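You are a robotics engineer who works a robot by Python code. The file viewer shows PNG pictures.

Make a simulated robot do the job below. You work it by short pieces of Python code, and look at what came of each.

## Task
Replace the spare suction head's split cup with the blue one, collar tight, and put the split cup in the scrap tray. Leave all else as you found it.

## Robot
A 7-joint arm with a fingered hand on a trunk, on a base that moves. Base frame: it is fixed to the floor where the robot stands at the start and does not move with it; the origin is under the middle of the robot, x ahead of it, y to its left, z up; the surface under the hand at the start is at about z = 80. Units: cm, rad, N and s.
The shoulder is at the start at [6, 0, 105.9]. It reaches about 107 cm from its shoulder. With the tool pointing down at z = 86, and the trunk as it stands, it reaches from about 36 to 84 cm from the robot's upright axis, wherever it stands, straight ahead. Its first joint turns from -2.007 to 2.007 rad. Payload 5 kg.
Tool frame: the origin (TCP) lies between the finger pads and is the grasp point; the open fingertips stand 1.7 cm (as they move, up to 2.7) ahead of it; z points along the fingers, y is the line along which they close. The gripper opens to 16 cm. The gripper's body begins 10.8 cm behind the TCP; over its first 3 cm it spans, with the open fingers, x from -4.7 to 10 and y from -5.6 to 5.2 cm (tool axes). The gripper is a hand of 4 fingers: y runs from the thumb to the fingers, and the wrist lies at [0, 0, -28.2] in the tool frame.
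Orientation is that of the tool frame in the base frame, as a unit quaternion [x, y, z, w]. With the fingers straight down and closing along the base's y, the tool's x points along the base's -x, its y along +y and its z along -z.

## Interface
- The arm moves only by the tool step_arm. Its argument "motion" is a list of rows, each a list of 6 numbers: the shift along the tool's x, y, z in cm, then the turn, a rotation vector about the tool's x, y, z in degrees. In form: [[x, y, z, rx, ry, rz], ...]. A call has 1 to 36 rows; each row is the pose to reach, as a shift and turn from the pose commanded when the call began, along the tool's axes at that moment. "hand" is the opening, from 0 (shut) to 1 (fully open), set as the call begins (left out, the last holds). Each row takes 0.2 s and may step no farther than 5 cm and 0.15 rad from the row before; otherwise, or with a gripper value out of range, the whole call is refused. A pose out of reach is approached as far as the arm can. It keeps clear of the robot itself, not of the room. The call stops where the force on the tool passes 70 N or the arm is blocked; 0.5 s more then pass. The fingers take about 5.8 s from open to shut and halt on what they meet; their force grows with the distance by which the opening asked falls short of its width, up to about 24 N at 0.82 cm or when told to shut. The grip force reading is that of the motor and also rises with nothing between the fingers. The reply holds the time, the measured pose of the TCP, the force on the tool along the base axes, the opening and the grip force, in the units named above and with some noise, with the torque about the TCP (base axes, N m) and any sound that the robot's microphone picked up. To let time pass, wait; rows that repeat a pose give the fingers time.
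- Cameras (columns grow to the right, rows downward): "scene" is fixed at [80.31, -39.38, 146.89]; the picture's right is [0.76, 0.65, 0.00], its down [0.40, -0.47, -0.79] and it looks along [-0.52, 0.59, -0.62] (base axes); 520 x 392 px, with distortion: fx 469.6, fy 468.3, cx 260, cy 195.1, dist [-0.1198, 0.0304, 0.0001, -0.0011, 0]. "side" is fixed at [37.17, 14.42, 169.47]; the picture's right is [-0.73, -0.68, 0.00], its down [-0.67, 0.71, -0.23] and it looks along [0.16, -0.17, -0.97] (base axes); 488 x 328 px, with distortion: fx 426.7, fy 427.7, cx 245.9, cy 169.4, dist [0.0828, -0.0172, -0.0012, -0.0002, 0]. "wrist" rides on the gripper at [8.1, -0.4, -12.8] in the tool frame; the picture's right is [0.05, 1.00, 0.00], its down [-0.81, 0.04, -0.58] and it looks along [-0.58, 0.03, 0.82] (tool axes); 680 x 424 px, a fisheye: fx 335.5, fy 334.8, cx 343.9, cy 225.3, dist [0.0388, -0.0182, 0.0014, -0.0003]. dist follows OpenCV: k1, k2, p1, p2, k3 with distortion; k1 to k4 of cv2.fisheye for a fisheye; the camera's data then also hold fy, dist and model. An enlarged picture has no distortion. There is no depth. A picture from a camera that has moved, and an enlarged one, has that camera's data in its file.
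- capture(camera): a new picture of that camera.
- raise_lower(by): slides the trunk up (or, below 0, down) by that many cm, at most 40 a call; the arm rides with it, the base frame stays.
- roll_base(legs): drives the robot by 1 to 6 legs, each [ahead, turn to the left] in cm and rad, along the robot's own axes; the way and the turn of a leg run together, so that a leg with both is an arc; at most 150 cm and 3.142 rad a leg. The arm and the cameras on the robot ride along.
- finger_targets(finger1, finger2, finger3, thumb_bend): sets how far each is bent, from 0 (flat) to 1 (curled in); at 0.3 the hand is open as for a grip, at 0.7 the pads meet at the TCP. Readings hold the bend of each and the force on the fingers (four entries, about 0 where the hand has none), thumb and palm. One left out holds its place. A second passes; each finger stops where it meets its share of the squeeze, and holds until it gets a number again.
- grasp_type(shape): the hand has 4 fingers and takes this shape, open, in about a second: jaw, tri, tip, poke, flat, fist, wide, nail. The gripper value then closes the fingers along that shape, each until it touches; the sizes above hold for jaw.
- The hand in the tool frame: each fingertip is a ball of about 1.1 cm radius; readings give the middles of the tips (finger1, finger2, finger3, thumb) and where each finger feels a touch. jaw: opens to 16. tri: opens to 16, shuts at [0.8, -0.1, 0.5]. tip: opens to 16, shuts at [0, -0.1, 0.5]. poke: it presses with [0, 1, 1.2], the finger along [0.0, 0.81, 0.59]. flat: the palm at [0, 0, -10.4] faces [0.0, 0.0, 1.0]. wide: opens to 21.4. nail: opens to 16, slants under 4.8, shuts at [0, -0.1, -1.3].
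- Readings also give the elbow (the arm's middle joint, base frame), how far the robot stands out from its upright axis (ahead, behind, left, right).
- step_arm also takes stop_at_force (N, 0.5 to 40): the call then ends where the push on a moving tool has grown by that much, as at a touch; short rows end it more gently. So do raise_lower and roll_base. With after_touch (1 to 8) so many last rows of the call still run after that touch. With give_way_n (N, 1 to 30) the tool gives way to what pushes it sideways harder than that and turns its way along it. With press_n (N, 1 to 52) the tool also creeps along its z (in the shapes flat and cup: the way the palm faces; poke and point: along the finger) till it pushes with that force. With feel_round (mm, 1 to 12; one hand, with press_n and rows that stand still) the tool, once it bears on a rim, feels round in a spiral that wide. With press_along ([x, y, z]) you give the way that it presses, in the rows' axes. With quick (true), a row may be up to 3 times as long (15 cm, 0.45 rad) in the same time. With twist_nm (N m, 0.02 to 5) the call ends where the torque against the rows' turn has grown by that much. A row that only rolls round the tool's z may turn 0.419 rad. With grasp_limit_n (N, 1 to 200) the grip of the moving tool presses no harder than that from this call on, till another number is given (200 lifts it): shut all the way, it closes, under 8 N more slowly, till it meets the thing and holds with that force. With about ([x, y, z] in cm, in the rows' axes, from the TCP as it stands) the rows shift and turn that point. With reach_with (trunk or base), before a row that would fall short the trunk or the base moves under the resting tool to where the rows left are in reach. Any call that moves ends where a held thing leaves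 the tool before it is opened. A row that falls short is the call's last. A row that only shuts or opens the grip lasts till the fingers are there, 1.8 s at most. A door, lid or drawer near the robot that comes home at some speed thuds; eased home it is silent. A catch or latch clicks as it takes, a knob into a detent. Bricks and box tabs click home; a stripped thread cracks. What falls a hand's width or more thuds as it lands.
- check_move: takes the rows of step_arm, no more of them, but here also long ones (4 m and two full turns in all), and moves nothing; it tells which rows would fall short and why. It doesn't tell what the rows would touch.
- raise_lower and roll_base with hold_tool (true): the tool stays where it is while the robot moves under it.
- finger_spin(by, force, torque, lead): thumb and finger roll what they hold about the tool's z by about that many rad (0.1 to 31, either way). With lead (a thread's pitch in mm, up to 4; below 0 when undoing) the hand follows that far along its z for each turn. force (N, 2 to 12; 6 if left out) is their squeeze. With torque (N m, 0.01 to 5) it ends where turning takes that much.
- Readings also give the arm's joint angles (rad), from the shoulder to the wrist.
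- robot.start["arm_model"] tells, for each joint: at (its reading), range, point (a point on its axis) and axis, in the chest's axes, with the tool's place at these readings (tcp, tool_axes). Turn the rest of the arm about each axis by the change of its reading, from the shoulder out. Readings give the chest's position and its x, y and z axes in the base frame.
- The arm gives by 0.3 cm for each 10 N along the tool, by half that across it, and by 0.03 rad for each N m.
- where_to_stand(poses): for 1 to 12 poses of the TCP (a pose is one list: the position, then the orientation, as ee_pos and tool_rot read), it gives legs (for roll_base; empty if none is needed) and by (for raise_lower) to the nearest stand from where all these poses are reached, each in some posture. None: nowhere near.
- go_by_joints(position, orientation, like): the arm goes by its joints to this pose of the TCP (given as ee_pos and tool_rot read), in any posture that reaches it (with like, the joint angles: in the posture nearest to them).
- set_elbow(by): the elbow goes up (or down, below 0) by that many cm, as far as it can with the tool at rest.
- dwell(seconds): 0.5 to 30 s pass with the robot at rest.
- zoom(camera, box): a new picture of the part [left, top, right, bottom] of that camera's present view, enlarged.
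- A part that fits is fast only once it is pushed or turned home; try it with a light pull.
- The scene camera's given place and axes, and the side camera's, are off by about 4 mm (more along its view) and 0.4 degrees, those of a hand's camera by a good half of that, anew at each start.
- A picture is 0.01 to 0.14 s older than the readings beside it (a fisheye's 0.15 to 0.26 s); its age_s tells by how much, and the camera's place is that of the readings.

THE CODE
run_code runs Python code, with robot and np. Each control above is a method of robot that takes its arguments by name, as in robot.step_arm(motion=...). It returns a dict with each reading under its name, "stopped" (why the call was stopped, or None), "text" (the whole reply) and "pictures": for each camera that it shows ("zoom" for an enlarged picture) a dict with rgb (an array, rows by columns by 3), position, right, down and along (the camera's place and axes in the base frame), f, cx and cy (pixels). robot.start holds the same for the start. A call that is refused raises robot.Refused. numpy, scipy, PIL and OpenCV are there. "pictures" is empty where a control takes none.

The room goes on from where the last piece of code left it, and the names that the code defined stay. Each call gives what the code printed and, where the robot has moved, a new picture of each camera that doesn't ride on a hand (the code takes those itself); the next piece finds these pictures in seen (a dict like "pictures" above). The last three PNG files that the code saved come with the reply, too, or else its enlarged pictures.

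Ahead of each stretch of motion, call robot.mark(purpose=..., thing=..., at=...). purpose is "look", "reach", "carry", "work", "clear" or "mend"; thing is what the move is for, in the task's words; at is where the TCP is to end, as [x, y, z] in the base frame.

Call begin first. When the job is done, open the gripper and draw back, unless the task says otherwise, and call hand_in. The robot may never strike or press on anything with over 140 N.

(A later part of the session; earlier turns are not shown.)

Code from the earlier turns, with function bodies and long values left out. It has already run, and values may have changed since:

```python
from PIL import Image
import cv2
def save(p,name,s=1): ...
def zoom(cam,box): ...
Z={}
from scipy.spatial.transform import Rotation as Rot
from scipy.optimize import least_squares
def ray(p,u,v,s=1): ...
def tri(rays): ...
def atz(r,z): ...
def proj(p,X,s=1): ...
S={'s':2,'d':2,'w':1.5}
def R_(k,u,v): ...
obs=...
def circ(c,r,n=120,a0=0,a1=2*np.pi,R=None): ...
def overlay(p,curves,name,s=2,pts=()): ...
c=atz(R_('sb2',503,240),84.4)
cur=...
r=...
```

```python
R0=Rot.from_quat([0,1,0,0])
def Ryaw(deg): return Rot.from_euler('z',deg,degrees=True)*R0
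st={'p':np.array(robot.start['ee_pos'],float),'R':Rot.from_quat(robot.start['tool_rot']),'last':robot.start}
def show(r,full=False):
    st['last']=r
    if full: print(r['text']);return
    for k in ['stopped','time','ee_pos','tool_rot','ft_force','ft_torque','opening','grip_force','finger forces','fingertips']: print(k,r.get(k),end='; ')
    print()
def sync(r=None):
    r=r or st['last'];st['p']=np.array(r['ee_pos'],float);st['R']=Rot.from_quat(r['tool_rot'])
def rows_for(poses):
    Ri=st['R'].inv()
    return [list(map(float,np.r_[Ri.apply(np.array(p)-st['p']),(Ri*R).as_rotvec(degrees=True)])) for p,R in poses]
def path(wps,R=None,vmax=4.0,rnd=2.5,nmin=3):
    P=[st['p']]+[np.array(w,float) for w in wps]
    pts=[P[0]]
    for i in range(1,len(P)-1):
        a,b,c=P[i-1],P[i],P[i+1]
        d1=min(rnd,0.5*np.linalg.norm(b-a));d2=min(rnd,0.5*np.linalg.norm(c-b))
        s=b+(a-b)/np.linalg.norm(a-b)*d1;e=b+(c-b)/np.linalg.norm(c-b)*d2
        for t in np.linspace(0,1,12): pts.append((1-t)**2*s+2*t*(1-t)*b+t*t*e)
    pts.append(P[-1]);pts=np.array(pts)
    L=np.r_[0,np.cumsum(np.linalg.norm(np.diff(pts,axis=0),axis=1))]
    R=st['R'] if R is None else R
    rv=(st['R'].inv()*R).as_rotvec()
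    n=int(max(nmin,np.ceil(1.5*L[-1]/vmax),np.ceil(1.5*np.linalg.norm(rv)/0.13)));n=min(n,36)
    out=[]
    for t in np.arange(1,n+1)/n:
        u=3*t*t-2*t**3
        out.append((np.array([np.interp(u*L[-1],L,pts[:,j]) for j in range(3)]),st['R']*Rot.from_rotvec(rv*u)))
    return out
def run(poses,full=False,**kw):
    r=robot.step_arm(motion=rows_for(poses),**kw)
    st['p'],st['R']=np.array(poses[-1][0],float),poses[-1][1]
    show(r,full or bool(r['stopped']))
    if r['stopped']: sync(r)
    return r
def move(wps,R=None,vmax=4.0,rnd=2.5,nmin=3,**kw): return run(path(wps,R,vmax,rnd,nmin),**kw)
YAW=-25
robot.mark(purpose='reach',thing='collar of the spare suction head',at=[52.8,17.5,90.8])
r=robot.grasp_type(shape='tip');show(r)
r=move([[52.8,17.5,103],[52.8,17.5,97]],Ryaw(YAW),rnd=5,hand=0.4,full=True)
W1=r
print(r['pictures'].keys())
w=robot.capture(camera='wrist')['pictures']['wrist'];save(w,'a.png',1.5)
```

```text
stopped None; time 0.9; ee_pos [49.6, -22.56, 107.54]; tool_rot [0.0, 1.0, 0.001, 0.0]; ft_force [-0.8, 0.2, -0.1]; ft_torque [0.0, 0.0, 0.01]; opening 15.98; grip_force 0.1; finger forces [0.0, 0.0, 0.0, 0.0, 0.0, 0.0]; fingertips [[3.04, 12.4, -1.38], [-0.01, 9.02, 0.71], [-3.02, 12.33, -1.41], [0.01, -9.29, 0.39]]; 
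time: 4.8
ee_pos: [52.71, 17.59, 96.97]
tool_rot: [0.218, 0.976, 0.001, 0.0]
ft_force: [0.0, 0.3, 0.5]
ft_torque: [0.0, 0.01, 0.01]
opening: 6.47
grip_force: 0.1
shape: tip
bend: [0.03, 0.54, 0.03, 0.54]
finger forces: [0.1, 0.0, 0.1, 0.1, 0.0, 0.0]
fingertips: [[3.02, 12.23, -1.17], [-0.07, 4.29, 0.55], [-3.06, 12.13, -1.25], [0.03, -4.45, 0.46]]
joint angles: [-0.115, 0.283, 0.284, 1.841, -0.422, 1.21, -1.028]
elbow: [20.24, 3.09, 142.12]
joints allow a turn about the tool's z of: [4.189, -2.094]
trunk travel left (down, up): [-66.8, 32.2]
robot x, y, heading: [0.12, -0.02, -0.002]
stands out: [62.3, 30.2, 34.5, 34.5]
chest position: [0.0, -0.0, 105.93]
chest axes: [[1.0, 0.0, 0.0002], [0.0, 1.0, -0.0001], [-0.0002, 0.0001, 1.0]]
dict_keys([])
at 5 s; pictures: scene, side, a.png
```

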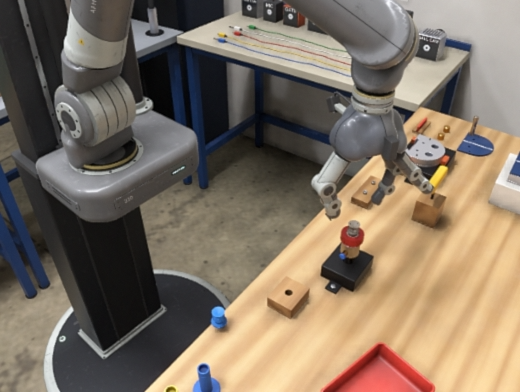

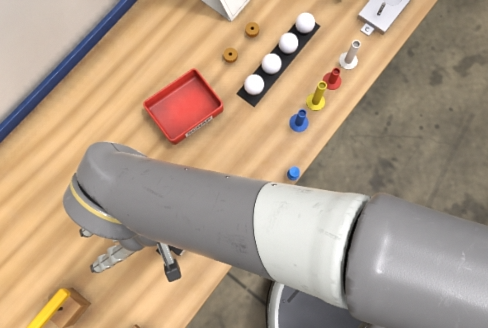

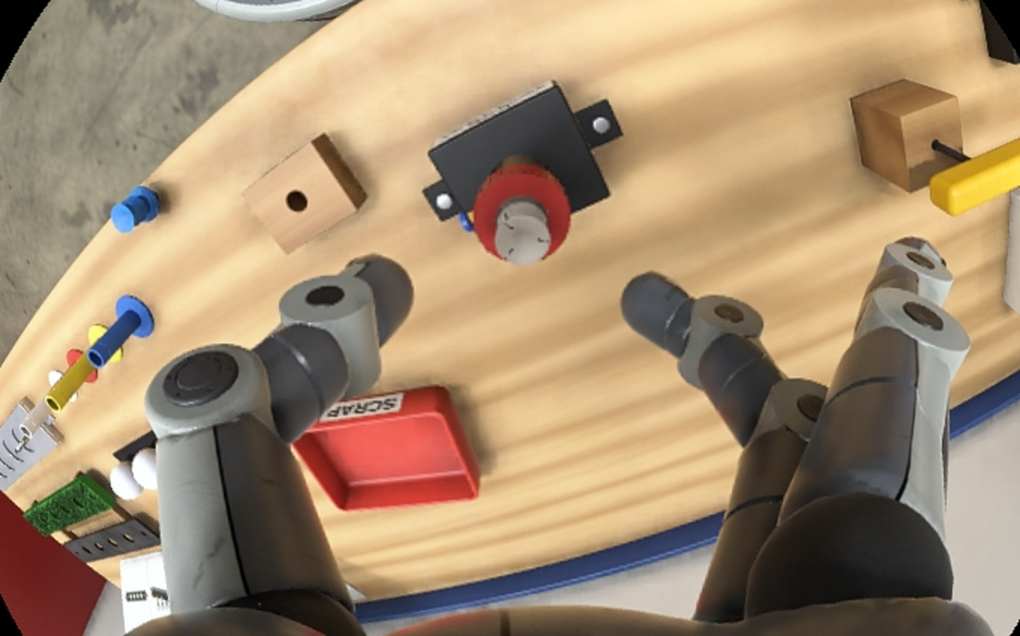

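```python
Z['w1h']=zoom('wrist',[275,45,420,190])
Z['w1k']=zoom('wrist',[150,80,255,180])
Z['w1b']=zoom('wrist',[65,115,115,165])
Z['s1']=zoom('scene',[300,170,420,260])
save(Z['w1h'],'a.png',1.5);save(Z['w1k'],'b.png',1.5);save(Z['w1b'],'c.png',1.5)
print({a:b for a,b in Z['w1h'].items() if a!='rgb'})
```

```text
{'position': array([ 45.18,  20.68, 109.75]), 'right': array([3.779e-01, 9.258e-01, 5.000e-04]), 'down': array([ 0.7557, -0.3089,  0.5775]), 'along': array([ 0.5347, -0.2178, -0.8164]), 'f': 1373.7, 'cx': 322.6, 'cy': 825.3, 'age_s': 0.253}
at 5 s; pictures: a.png, b.png, c.png
```

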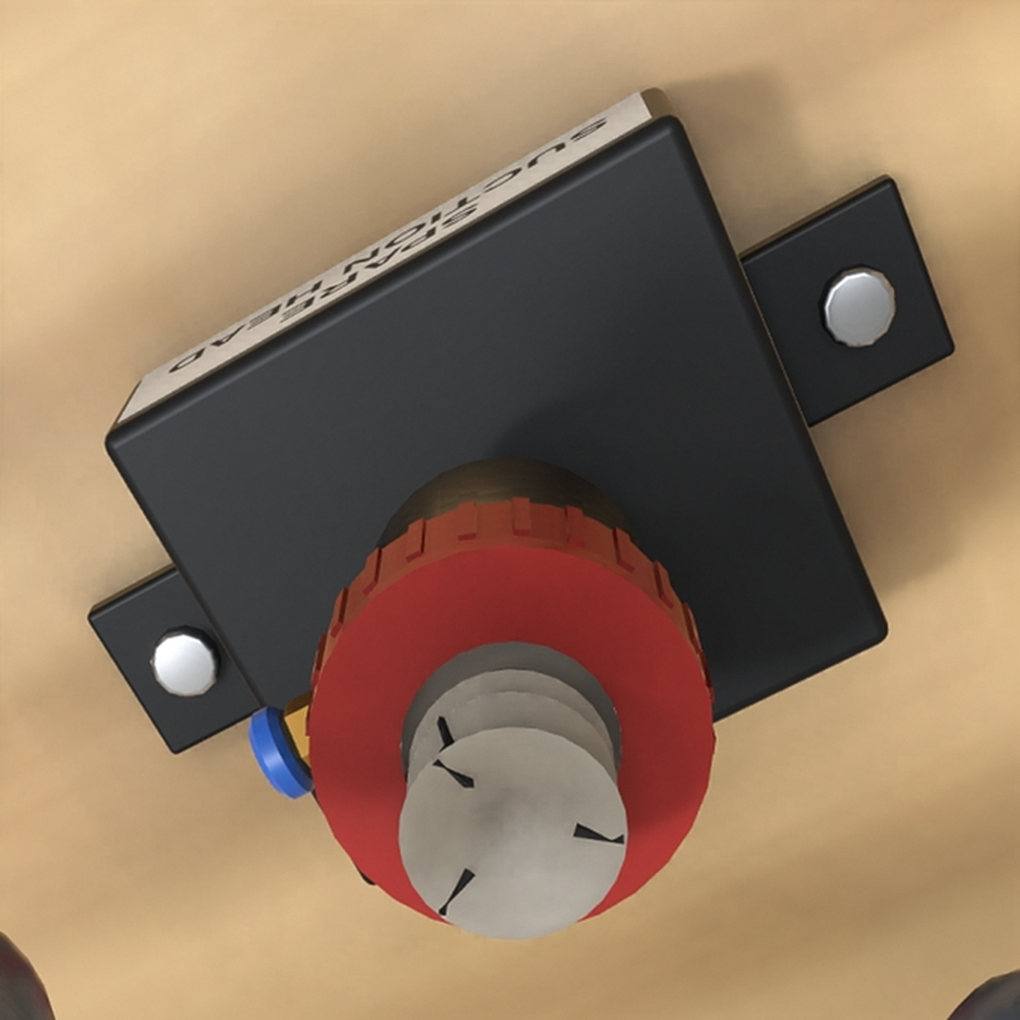

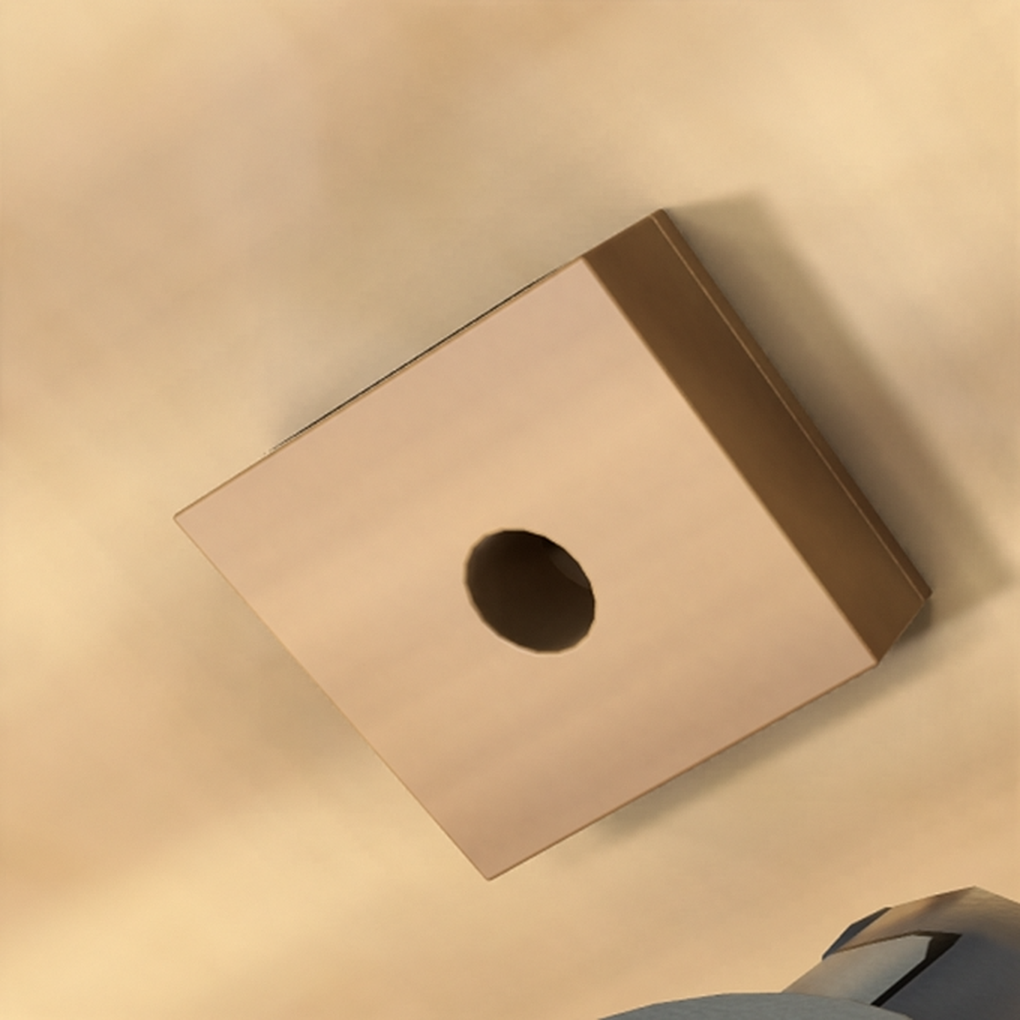

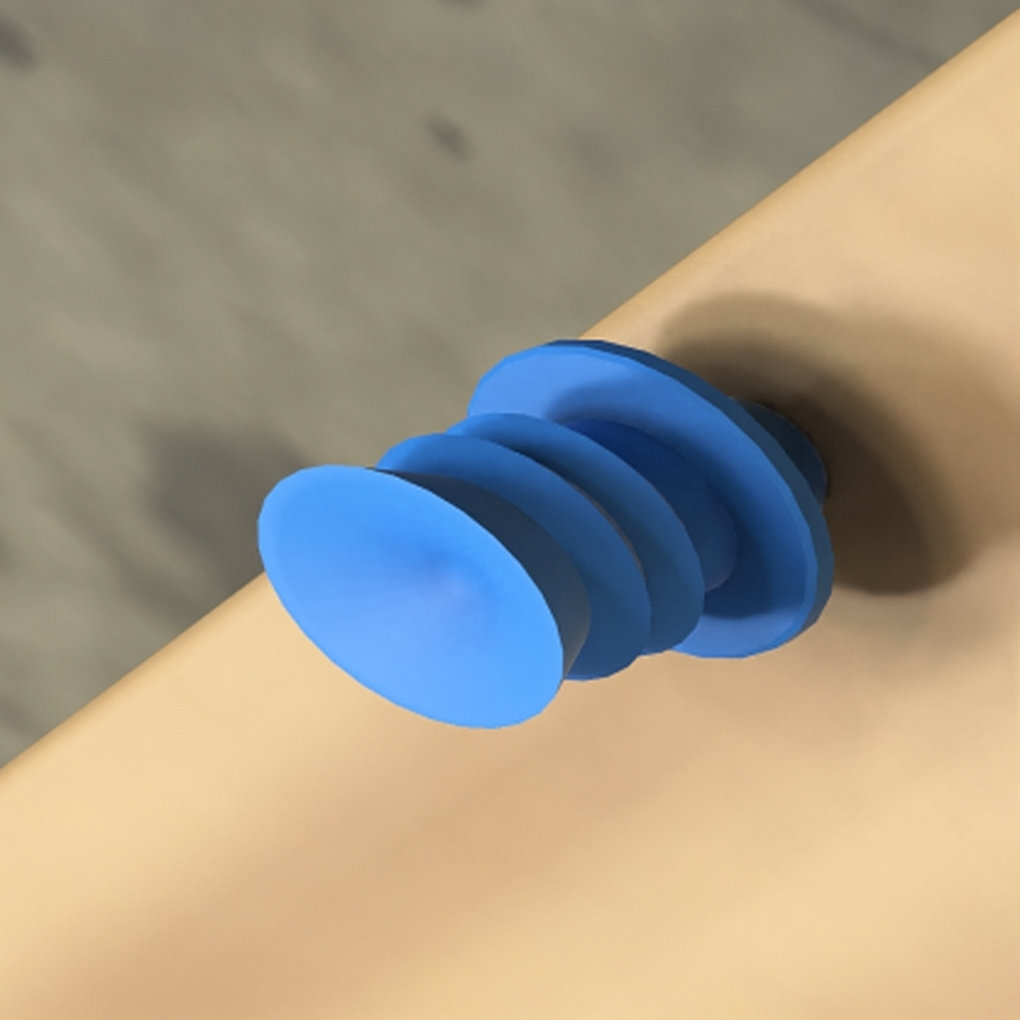

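```python
def tips_base(r):
    return np.array(r['ee_pos'])+Rot.from_quat(r['tool_rot']).apply(np.array(r['fingertips']))
def ball(p,c,rad=1.1,n=60):
    d=c-np.array(p['position']);L=np.linalg.norm(d);d/=L
    a=np.cross(d,[0,0,1.]);a/=np.linalg.norm(a);b=np.cross(d,a)
    t=np.linspace(0,2*np.pi,n)[:,None];rr=rad/np.sqrt(1-(rad/L)**2)
    return c+rr*(np.cos(t)*a+np.sin(t)*b)
T=tips_base(W1)
Z['w1f']=zoom('wrist',[215,80,475,340])
overlay(Z['s1'],[ball(Z['s1'],T[1]),ball(Z['s1'],T[3])],'a.png',2)
overlay(Z['w1f'],[ball(Z['w1f'],T[1]),ball(Z['w1f'],T[3])],'b.png',1.5)
Z['s1k']=zoom('scene',[255,235,385,330]);save(Z['s1k'],'c.png',2)
```

```text
at 5 s; pictures: a.png, b.png, c.png
```

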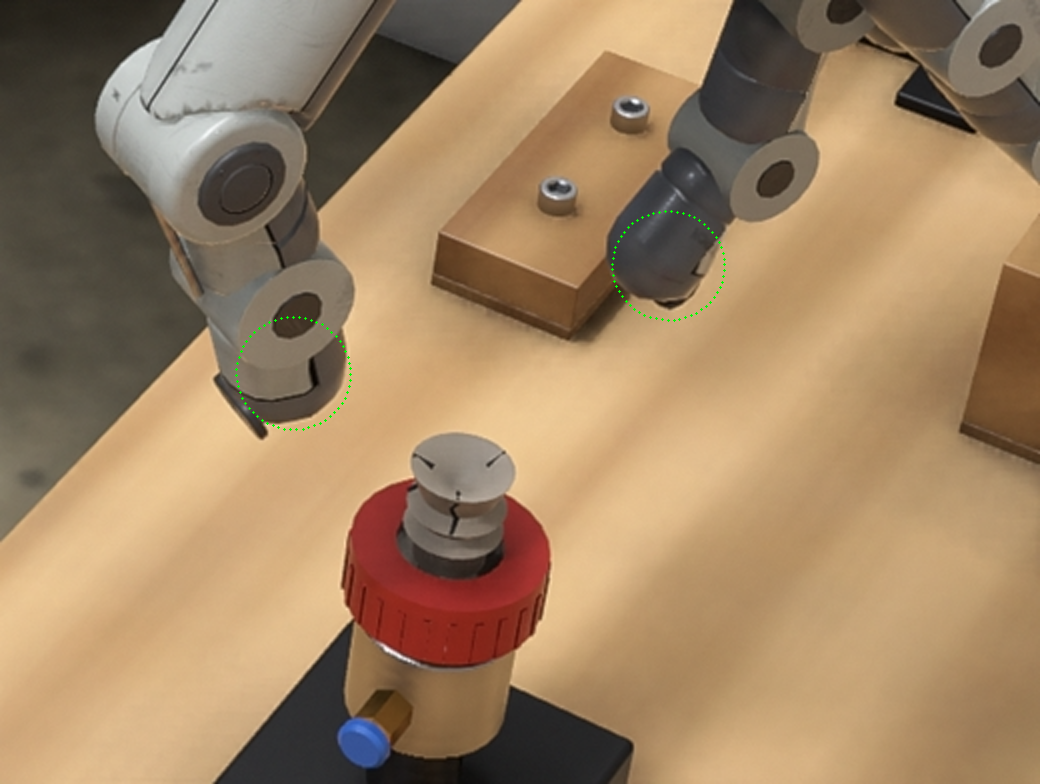

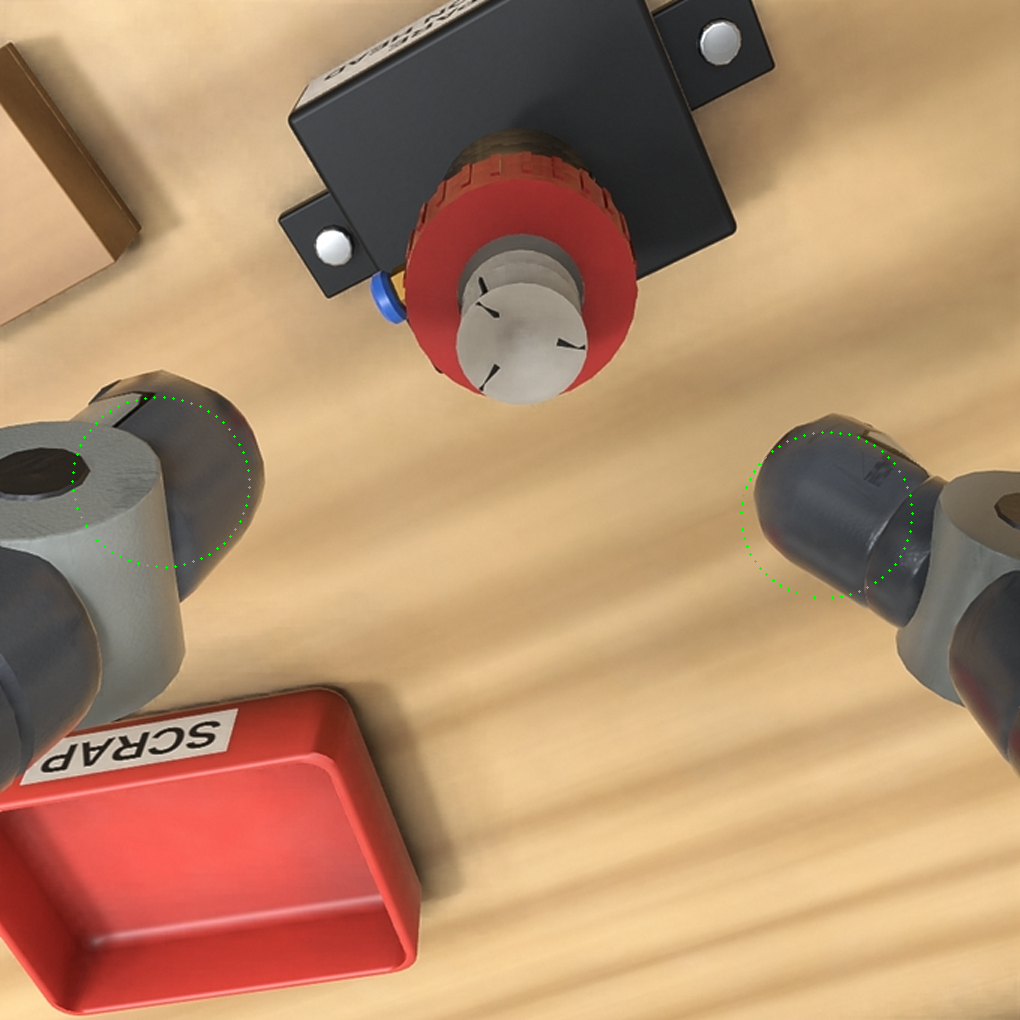

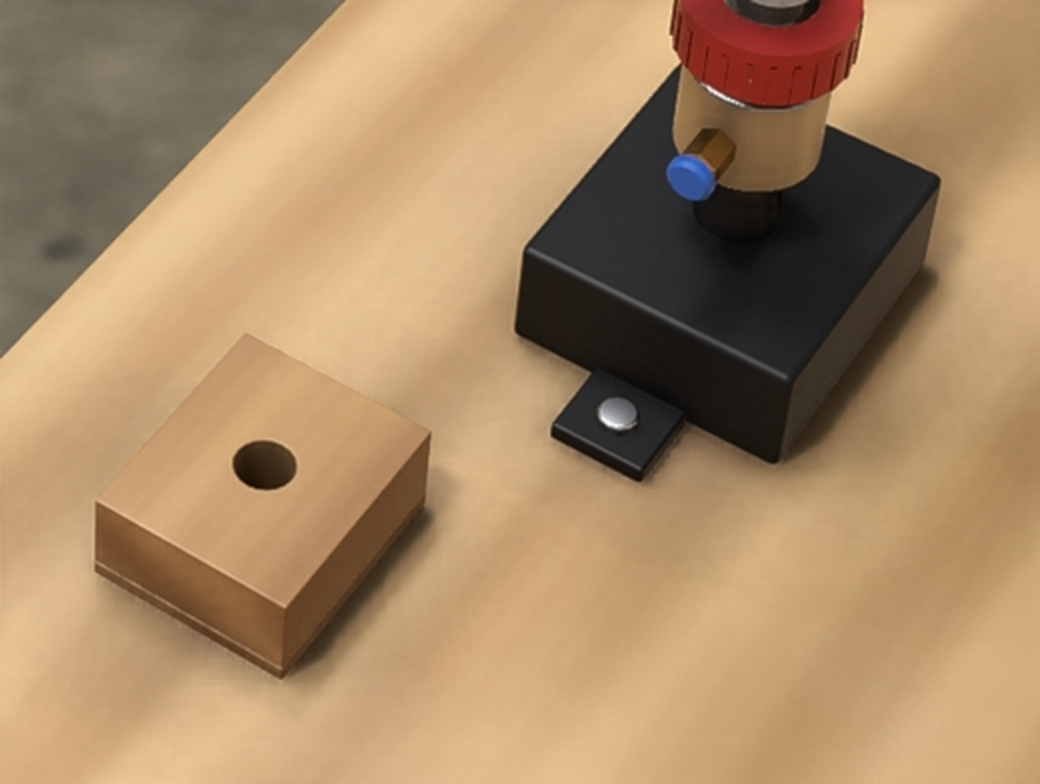

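```python
POSE={'w':robot.start,'w1':W1}
def pose_of(k):
    import re
    m=re.match(r'w\d*',k);return POSE[m.group(0)]
def corr(p,cam,par):
    d=par[cam];q=dict(p)
    A=np.stack([p['right'],p['down'],p['along']],1)
    q['position']=np.array(p['position'])+A@d[:3]
    B=A@Rot.from_rotvec(d[3:]).as_matrix()
    q['right'],q['down'],q['along']=B.T
    return q
obs={'bluetop':[('sb2',503,239),('db',502.5,296),('wb',522,576),('w1b',411,596)],
'greytop':[('sh',529,145),('dh',418,290.5),('wh',660,686),('w1h',513,835)],
'collartop':[('sh',511,251),('dh',442.5,305),('wh',574,647),('w1h',512,750)],
'hole':[('dk',483,313),('wk',492,582),('w1k',530,591),('s1k',264.5,464.5)],
'bolt':[('dh',728,122),('wk',786,893),('w1h',185,665),('s1k',618,412)],
'bolt2':[('dh',333,606),('w1h',860,308)],
'blk1':[('dk',704,267),('wk',330,386),('w1k',173,517),('s1k',96,501)],'blk2':[('dk',490,538),('wk',809,367),('w1k',583,257),('s1k',245,334)],'blk3':[('dk',262,362),('wk',641,765),('w1k',877,663),('s1k',431,433)],'blk4':[('dk',476,93),('wk',199,781),('w1k',489,880),('s1k',285,608)],
'blk1b':[('dk',703,291),('wk',226,353),('s1k',95,571)],'blk2b':[('dk',492,558),('wk',676,334),('w1k',663,209)],'blk3b':[('w1k',931,594),('s1k',425,503)],'blk4b':[('wk',107,730),('s1k',283,679)],
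}
known=[(T[1],'w1f',840,500,0.1),(T[3],'w1f',175,468,0.1),(T[1],'s1',662,251,0.1),(T[3],'s1',288,361,0.1)]
def bundle(verbose=True):
    names=list(obs);X0=np.array([tri([R_(*a) for a in obs[n]])[0] for n in names])
    import re
    wk=sorted({re.match(r'w\d*',a[0]).group(0) for n in names for a in obs[n] if a[0][0]=='w'})
    def unpack(x):
        par={'s':x[:6],'d':x[6:12],'w':x[12:18]}
        pe={k:x[18+6*i:24+6*i] for i,k in enumerate(wk)}
        return par,pe,x[18+6*len(wk):].reshape(-1,3)
    def res(x,det=False):
        par,pe,X=unpack(x);out=[];dd={}
        cams={}
        def cam(k,e=True):
            if (k,e) not in cams:
                q=corr(Z[k],k[0],par)
                if k[0]=='w' and e: q=corr(q,'e',{'e':pe[re.match(r'w\d*',k).group(0)]})
                cams[k,e]=q
            return cams[k,e]
        for n,P in zip(names,X):
            for k,u,v in obs[n]:
                o,d=ray(cam(k),u,v,S[k[0]]);e=np.cross(P-o,d);out+=list(e/0.025);dd[n,k]=round(np.linalg.norm(e),3)
        for P,k,u,v,s in known:
            o,d=ray(cam(k,False),u,v,S[k[0]]);e=np.cross(P-o,d);out+=list(e/s);dd['known',k,u]=round(np.linalg.norm(e),3)
        G=dict(zip(names,X))
        out+=list((G['greytop']-G['collartop'])[:2]/0.03)
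        zs=np.array([G[n][2] for n in['blk1','blk2','blk3','blk4','hole']]);out+=list((zs-zs.mean())/0.02)
        out.append((G['bolt'][2]-G['bolt2'][2])/0.02)
        for c in 'sd': out+=list(par[c][:3]/[.3,.3,.5])+list(par[c][3:]/0.005)
        out+=list(par['w'][:3]/[.17,.17,.28])+list(par['w'][3:]/0.003)
        for k in wk: out+=list(pe[k][:3]/0.03)+list(pe[k][3:]/0.001)
        return dd if det else np.array(out)
    sol=least_squares(res,np.r_[np.zeros(18+6*len(wk)),X0.ravel()])
    par,pe,X=unpack(sol.x);sd=np.sqrt(np.diag(np.linalg.inv(sol.jac.T@sol.jac)));_,_,SX=unpack(sd)
    if verbose:
        print('cost',sol.cost,{k:np.round(v,4) for k,v in par.items()})
        for n,P,s in zip(names,X,SX): print(n,P.round(2),s.round(2))
        print({k:float(v) for k,v in res(sol.x,True).items() if v>0.04})
    return par,dict(zip(names,X))
PAR,G=bundle()
```

```text
cost 16.926403465182016 {'s': array([ 2.304e-01,  2.200e-02,  7.801e-01, -3.700e-03, -2.000e-04,
       -2.400e-03]), 'd': array([ 0.101 ,  0.2636,  0.1718, -0.0009, -0.0012,  0.0005]), 'w': array([-1.032e-01,  2.134e-01,  4.170e-02,  1.700e-03, -2.500e-03,
       -1.000e-04])}
bluetop [43.46 -6.92 83.87] [0.08 0.07 0.1 ]
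greytop [52.8  17.73 92.09] [0.06 0.07 0.08]
collartop [52.79 17.74 89.96] [0.06 0.07 0.08]
hole [48.95  4.82 82.47] [0.07 0.07 0.09]
bolt [53.3  12.54 80.76] [0.07 0.07 0.1 ]
bolt2 [52.38 22.91 80.76] [0.07 0.08 0.1 ]
blk1 [46.75  1.64 82.45] [0.08 0.07 0.09]
blk2 [46.23  7.55 82.45] [0.07 0.07 0.09]
blk3 [51.16  8.   82.46] [0.07 0.07 0.09]
blk4 [51.69  2.09 82.46] [0.07 0.07 0.09]
blk1b [46.75  1.62 80.03] [0.08 0.07 0.1 ]
blk2b [46.23  7.56 79.98] [0.08 0.07 0.1 ]
blk3b [51.18  8.   80.04] [0.07 0.07 0.1 ]
blk4b [51.7   2.11 79.98] [0.08 0.08 0.11]
{('collartop', 'wh'): 0.062, ('known', 'w1f', 840): 0.047, ('known', 's1', 662): 0.099}
at 5 s; pictures: none, as the robot has not moved
```

```python
st['p']=np.array(W1['ee_pos'])
H=np.array([52.8,17.73])
robot.mark(purpose='reach',thing='collar of the spare suction head',at=[52.8,17.73,89.9])
r=move([[*H,89.9]],vmax=2.0,hand=0.33)
POSE['w2']=r
Z['w2h']=zoom('wrist',[250,70,450,270])
Z['s2']=zoom('scene',[305,200,405,275])
Z['w2k']=zoom('wrist',[110,100,220,210])
save(Z['w2h'],'a.png',1.5);save(Z['s2'],'b.png',2);save(Z['w2k'],'c.png',1.5)
```

```text
stopped None; time 6.4; ee_pos [53.01, 17.74, 90.0]; tool_rot [0.218, 0.976, 0.0, -0.001]; ft_force [-0.8, 0.0, -0.1]; ft_torque [-0.03, 0.0, 0.01]; opening 5.34; grip_force 0.0; finger forces [0.1, 0.1, 0.1, 0.0, 0.0, 0.0]; fingertips [[3.07, 12.52, -1.43], [0.0, 3.74, 0.63], [-3.04, 12.53, -1.57], [0.03, -3.93, 0.36]];
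at 6 s; pictures: scene, side, a.png, b.png, c.png
```

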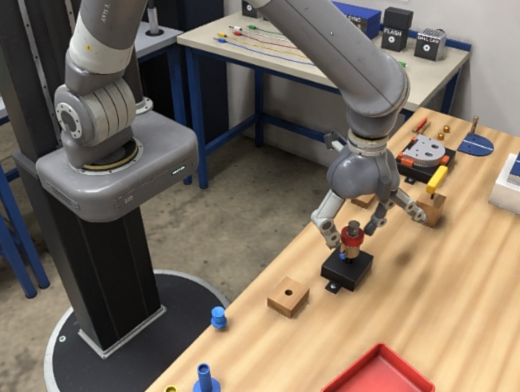

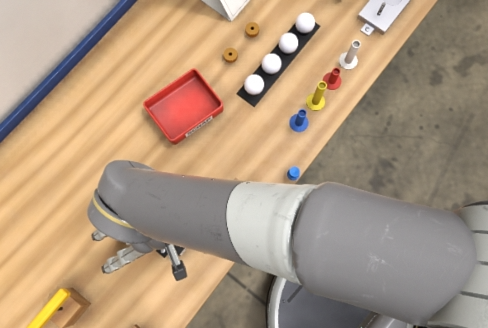

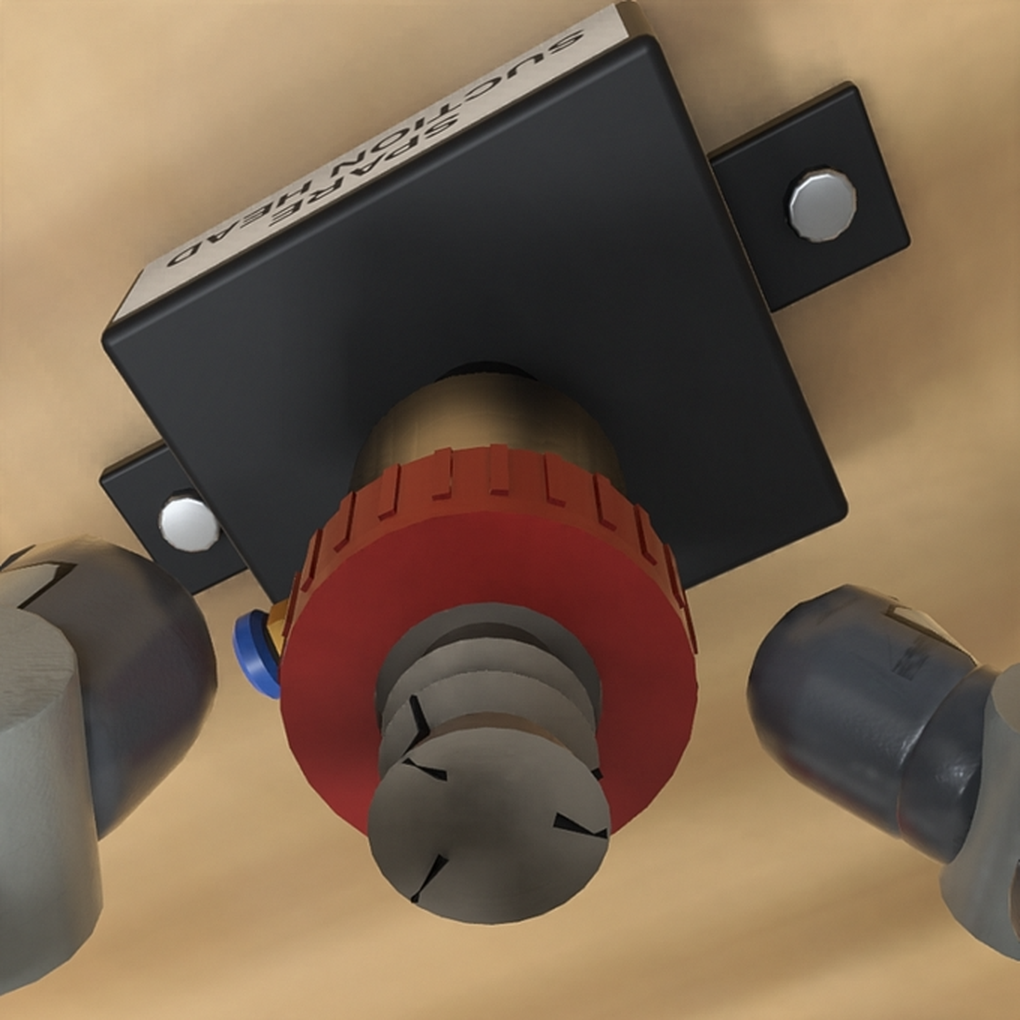

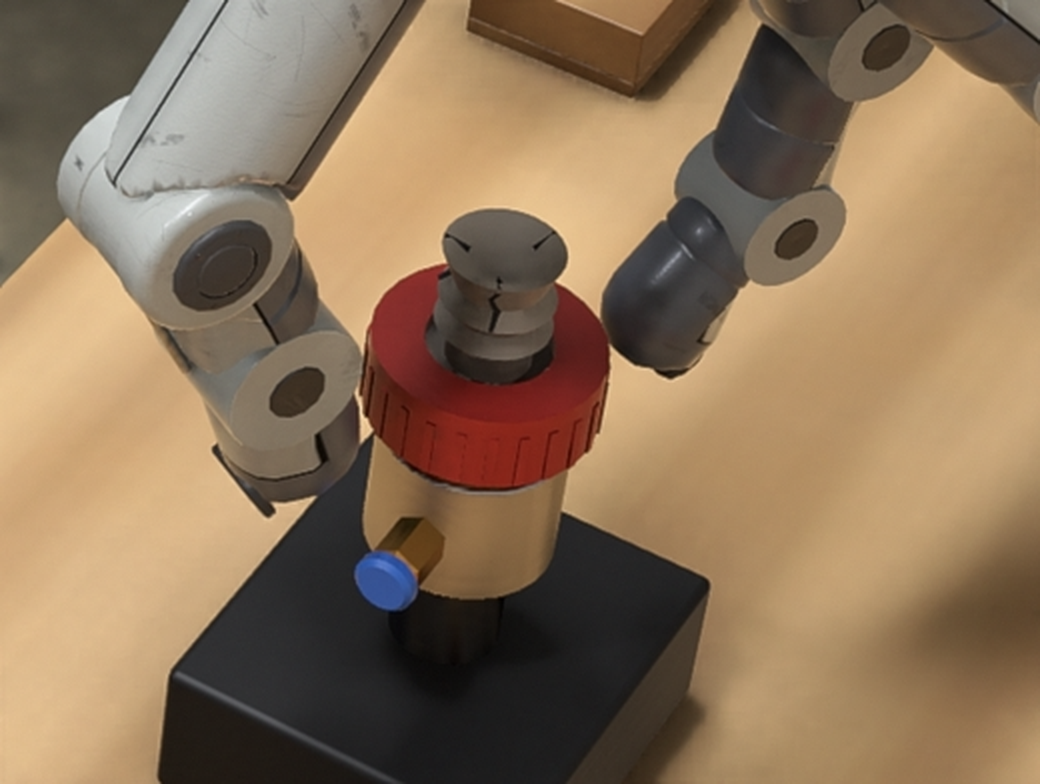

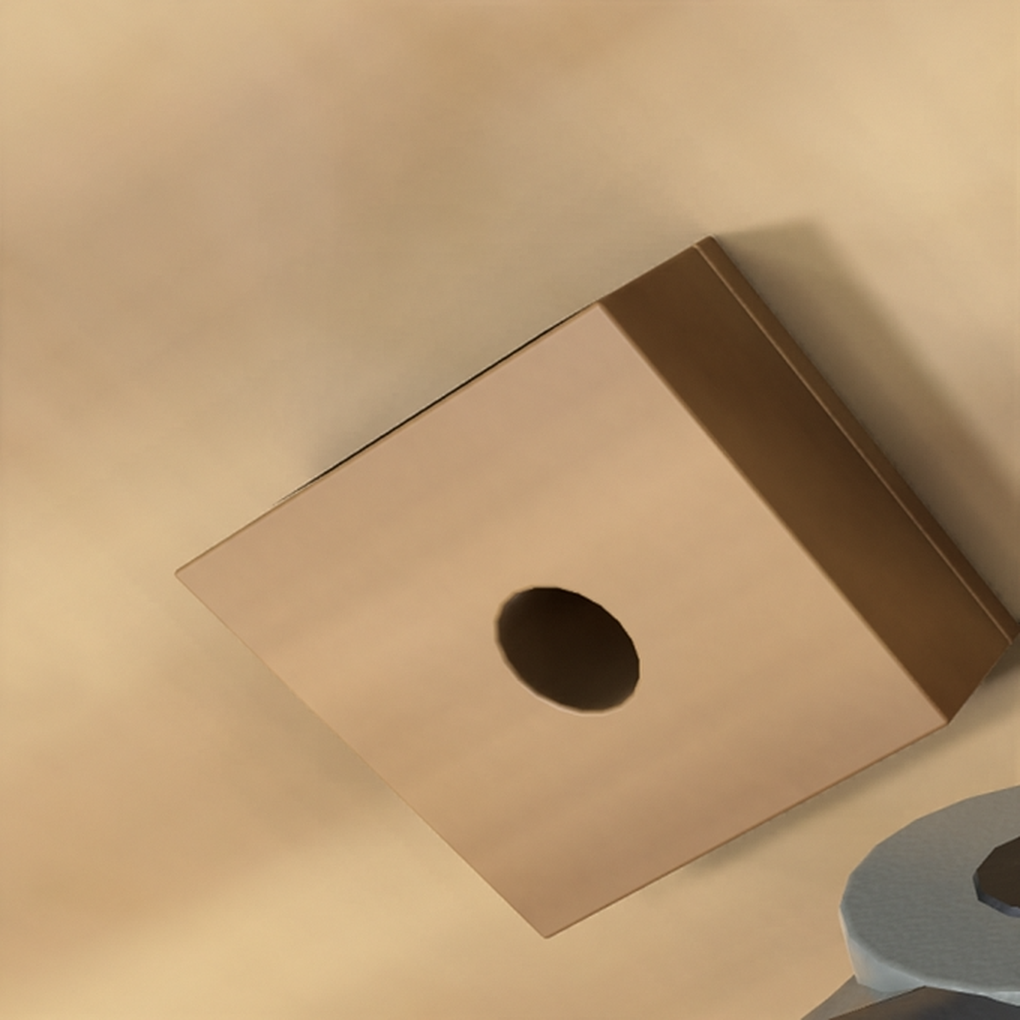

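```python
add={'greytop':('w2h',489.5,825.5),'collartop':('w2h',489,693),'bolt':('w2h',189,523),'bolt2':('w2h',823,205),'hole':('w2k',568,651),'blk1':('w2k',174,573),'blk2':('w2k',598,302),'blk3':('w2k',948,724),'blk4':('w2k',547,938),'blk2b':('w2k',711,236)}
for n,a in add.items(): obs[n].append(a)
PAR,G=bundle()
def C(k):
    p=Z[k] if isinstance(k,str) else k
    cam='s' if abs(p['position'][0]-80.31)<.01 else 'd' if abs(p['position'][2]-169.47)<.01 else 'w'
    return corr(p,cam,PAR)
for k,r in [('wh',robot.start),('w1h',W1),('w2h',POSE['w2'])]:
    Rt=Rot.from_quat(r['tool_rot']);p=Z[k]
    print(Rt.inv().apply(p['position']-np.array(r['ee_pos'])).round(3),Rt.inv().apply([p['right'],p['down'],p['along']]).round(4).ravel())
from scipy.ndimage import map_coordinates,gaussian_filter
def edges(p,P,w=8,thr=6):
    uv=proj(p,P);t=np.gradient(uv,axis=0);n=np.stack([t[:,1],-t[:,0]],1);n/=np.linalg.norm(n,axis=1)[:,None]
    im=gaussian_filter(p['rgb'].astype(float),(0.8,0.8,0));s=np.arange(-w,w+.01,.25);out=[]
    for q,m in zip(uv,n):
        xy=q+s[:,None]*m
        if xy.min()<1 or xy[:,0].max()>im.shape[1]-2 or xy[:,1].max()>im.shape[0]-2: continue
        v=np.stack([map_coordinates(im[...,c],[xy[:,1],xy[:,0]],order=1) for c in range(3)],1)
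        g=gaussian_filter(np.linalg.norm(np.gradient(v,axis=0),axis=1)*4,2);i=g.argmax()
        if g[i]>thr and 0<i<len(s)-1: out.append(xy[i])
    return np.array(out)
def fitcirc(p,c,r,a0=0,a1=2*np.pi,free='xyr',ws=(10,5,3),thr=4):
    c=np.array(c,float)
    for w in ws:
        E=edges(p,circ(c,r,120,a0,a1),w,thr);rs=[ray(p,*e) for e in E];o=rs[0][0];D=np.array([d for _,d in rs])
        def un(x): return (np.array([x[0],x[1],x[2] if 'z' in free else c[2]]),x[2] if 'r' in free else r)
        def f(x):
            cc,rr=un(x);Q=o+D*((cc[2]-o[2])/D[:,2])[:,None];return np.linalg.norm(Q-cc,axis=1)-rr
        x0=list(c[:2])+([c[2]] if 'z' in free else [r] if 'r' in free else [])
        s=least_squares(f,x0,loss='cauchy',f_scale=0.015);c,r=un(s.x)
    return c.round(3),round(float(r),3),round(float(np.median(abs(s.fun))),4),len(E)
for k in ['w1h','w2h','sh']:
    print(k,fitcirc(C(k),G['greytop'],1.05),fitcirc(C(k),G['collartop'],2.03),fitcirc(C(k),G['collartop'],1.11,ws=(3,2)))
```

```text
cost 38.507519207038065 {'s': array([ 0.2325, -0.0374,  0.6233, -0.0042, -0.0009,  0.    ]), 'd': array([ 5.460e-02,  2.997e-01, -1.118e-01, -1.500e-03,  3.000e-04,
       -1.000e-04]), 'w': array([-0.0571,  0.2304, -0.1219,  0.0034, -0.0046, -0.0014])}
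bluetop [43.33 -6.95 83.79] [0.08 0.07 0.09]
greytop [52.73 17.81 91.96] [0.06 0.06 0.08]
collartop [52.71 17.82 89.81] [0.06 0.06 0.08]
hole [48.84  4.83 82.33] [0.07 0.07 0.08]
bolt [53.2  12.58 80.58] [0.06 0.06 0.09]
bolt2 [52.27 23.   80.58] [0.06 0.07 0.09]
blk1 [46.63  1.64 82.31] [0.07 0.07 0.08]
blk2 [46.1   7.58 82.31] [0.07 0.07 0.08]
blk3 [51.06  8.03 82.32] [0.06 0.06 0.08]
blk4 [51.59  2.09 82.31] [0.07 0.07 0.08]
blk1b [46.63  1.62 79.89] [0.07 0.07 0.09]
blk2b [46.1   7.58 79.83] [0.07 0.07 0.09]
blk3b [51.07  8.03 79.88] [0.07 0.07 0.09]
blk4b [51.6   2.1  79.84] [0.07 0.08 0.1 ]
{('collartop', 'wh'): 0.061, ('collartop', 'w1h'): 0.049, ('known', 'w1f', 840): 0.106, ('known', 's1', 662): 0.114, ('known', 's1', 288): 0.042}
[  8.2   -0.42 -12.78] [ 5.140e-02  9.987e-01 -7.000e-04 -8.144e-01  4.150e-02 -5.787e-01
 -5.779e-01  3.030e-02  8.156e-01]
[  8.135  -0.383 -12.777] [ 0.0519  0.9986  0.0015 -0.8151  0.0431 -0.5778 -0.5769  0.0288  0.8162]
[  8.343  -0.458 -12.544] [ 5.150e-02  9.987e-01 -5.000e-04 -8.164e-01  4.190e-02 -5.759e-01
 -5.752e-01  3.000e-02  8.175e-01]
w1h (array([52.78 , 17.714, 91.961]), 1.074, 0.0021, 116) (array([52.786, 17.706, 89.808]), 2.075, 0.0058, 104) (array([52.733, 17.778, 89.808]), 1.103, 0.0049, 17)
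w2h (array([52.662, 17.838, 91.961]), 1.047, 0.002, 118) (array([52.697, 17.82 , 89.808]), 2.032, 0.004, 79) (array([52.694, 17.822, 89.808]), 1.11, 0.0021, 72)
sh (array([52.708, 17.827, 91.961]), 1.067, 0.002, 119) (array([52.696, 17.865, 89.808]), 2.055, 0.0016, 97) (array([52.692, 17.866, 89.808]), 1.118, 0.0084, 82)
at 6 s; pictures: none, as the robot has not moved
```

```python
for k in ['w1h','w1k','w1b','w1f','w2h','w2k']: print(k,Z[k]['position'],Z[k]['along'],Z[k]['age_s'])
for i in range(3):
    p=zoom('wrist',[250,70,450,270]);print(p['position'],p['along'],p['age_s'])
    print(fitcirc(C(p),G['greytop'],1.05),fitcirc(C(p),G['collartop'],2.03))
Z['w3h']=p
print(np.abs(p['rgb'].astype(float)-Z['w2h']['rgb']).mean())
save(p,'a.png',1.5)
print(robot.check_move(motion=[[0,0,0,0,0,0]]))
```

```text
w1h [ 45.18  20.68 109.75] [ 0.5347 -0.2178 -0.8164] 0.253
w1k [ 45.18  20.68 109.75] [ 0.5347 -0.2178 -0.8164] 0.253
w1b [ 45.18  20.68 109.75] [ 0.5347 -0.2178 -0.8164] 0.253
w1f [ 45.18  20.68 109.75] [ 0.5347 -0.2178 -0.8164] 0.253
w2h [ 45.29  20.87 102.56] [ 0.5317 -0.2172 -0.8186] 0.25
w2k [ 45.29  20.87 102.56] [ 0.5317 -0.2172 -0.8186] 0.25
[ 45.29  20.87 102.56] [ 0.5317 -0.2172 -0.8186] 0.25
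(array([52.663, 17.837, 91.961]), 1.047, 0.0023, 118) (array([52.697, 17.82 , 89.808]), 2.033, 0.0049, 79)
[ 45.29  20.87 102.56] [ 0.5317 -0.2172 -0.8186] 0.25
(array([52.663, 17.837, 91.961]), 1.047, 0.0022, 117) (array([52.697, 17.82 , 89.808]), 2.033, 0.0044, 81)
[ 45.29  20.87 102.56] [ 0.5317 -0.2172 -0.8186] 0.25
(array([52.663, 17.837, 91.961]), 1.047, 0.0023, 117) (array([52.697, 17.82 , 89.808]), 2.033, 0.0041, 81)
7.943365051903114
{'stopped': None, 'text': 'every row is in reach\nfingertips at the last pose, as now bent (base frame): [[55.5, 30.3, 91.5], [54.5, 21.0, 89.4], [60.9, 27.7, 91.5], [51.3, 14.1, 89.6]]', 'every row is in reach': '', 'fingertips at the last pose, as now bent (base frame)': [[55.5, 30.3, 91.5], [54.5, 21.0, 89.4], [60.9, 27.7, 91.5], [51.3, 14.1, 89.6]], 'pictures': {}}
at 6 s; pictures: scene, side, a.png
```

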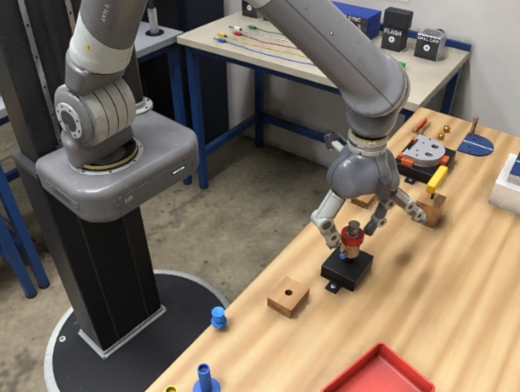

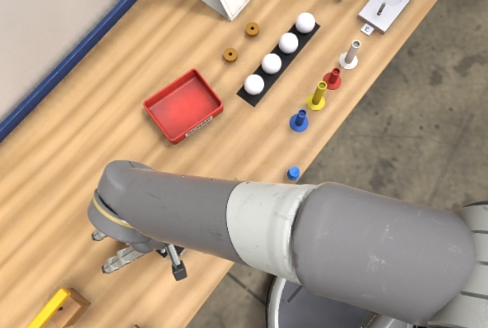

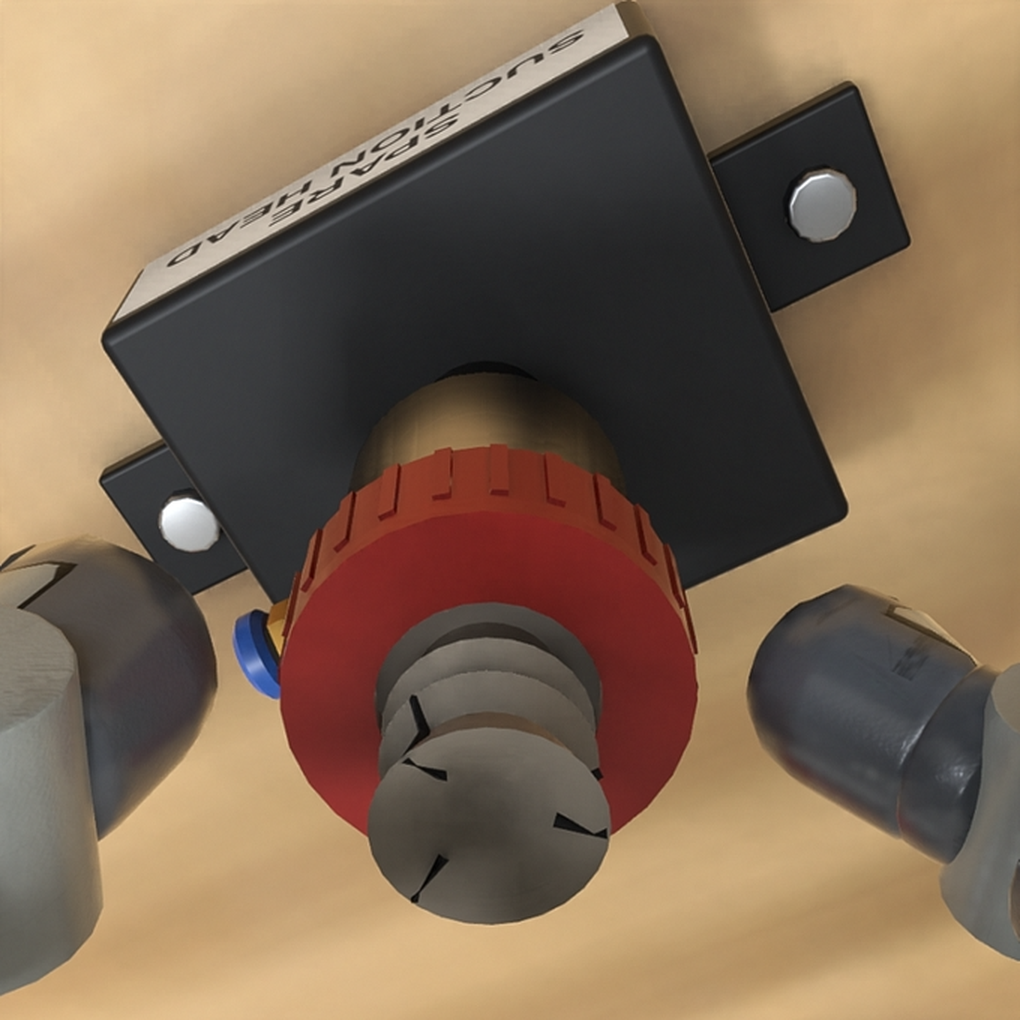

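```python
r=robot.dwell(seconds=0.5);show(r);POSE['w3']=r
p=zoom('wrist',[250,70,450,270]);print(p['position'],p['along'],p['age_s'])
Rt=Rot.from_quat(r['tool_rot']);print(Rt.inv().apply(p['position']-np.array(r['ee_pos'])).round(3))
print(fitcirc(C(p),G['greytop'],1.05),fitcirc(C(p),G['collartop'],2.03))
Z['w3h']=p;Z['w3k']=zoom('wrist',[110,100,220,210]);Z['w3b']=zoom('wrist',[25,140,85,200])
save(p,'a.png',1.5);save(Z['w3k'],'b.png',1.5);save(Z['w3b'],'c.png',1.5)
```

```text
stopped None; time 6.9; ee_pos [53.02, 17.74, 90.03]; tool_rot [0.218, 0.976, 0.001, 0.0]; ft_force [-0.7, -0.3, -0.2]; ft_torque [0.02, 0.01, -0.01]; opening 5.34; grip_force 0.1; finger forces [0.1, 0.0, 0.0, 0.1, 0.1, 0.0]; fingertips [[3.07, 12.52, -1.43], [0.0, 3.74, 0.63], [-3.04, 12.53, -1.57], [0.03, -3.93, 0.36]]; 
[ 45.28  20.86 102.58] [ 0.5327 -0.2166 -0.8181] 0.226
[  8.337  -0.445 -12.547]
(array([52.807, 17.833, 91.961]), 1.074, 0.0017, 116) (array([52.809, 17.826, 89.808]), 2.076, 0.0041, 85)
at 7 s; pictures: scene, side, a.png, b.png, c.png
```

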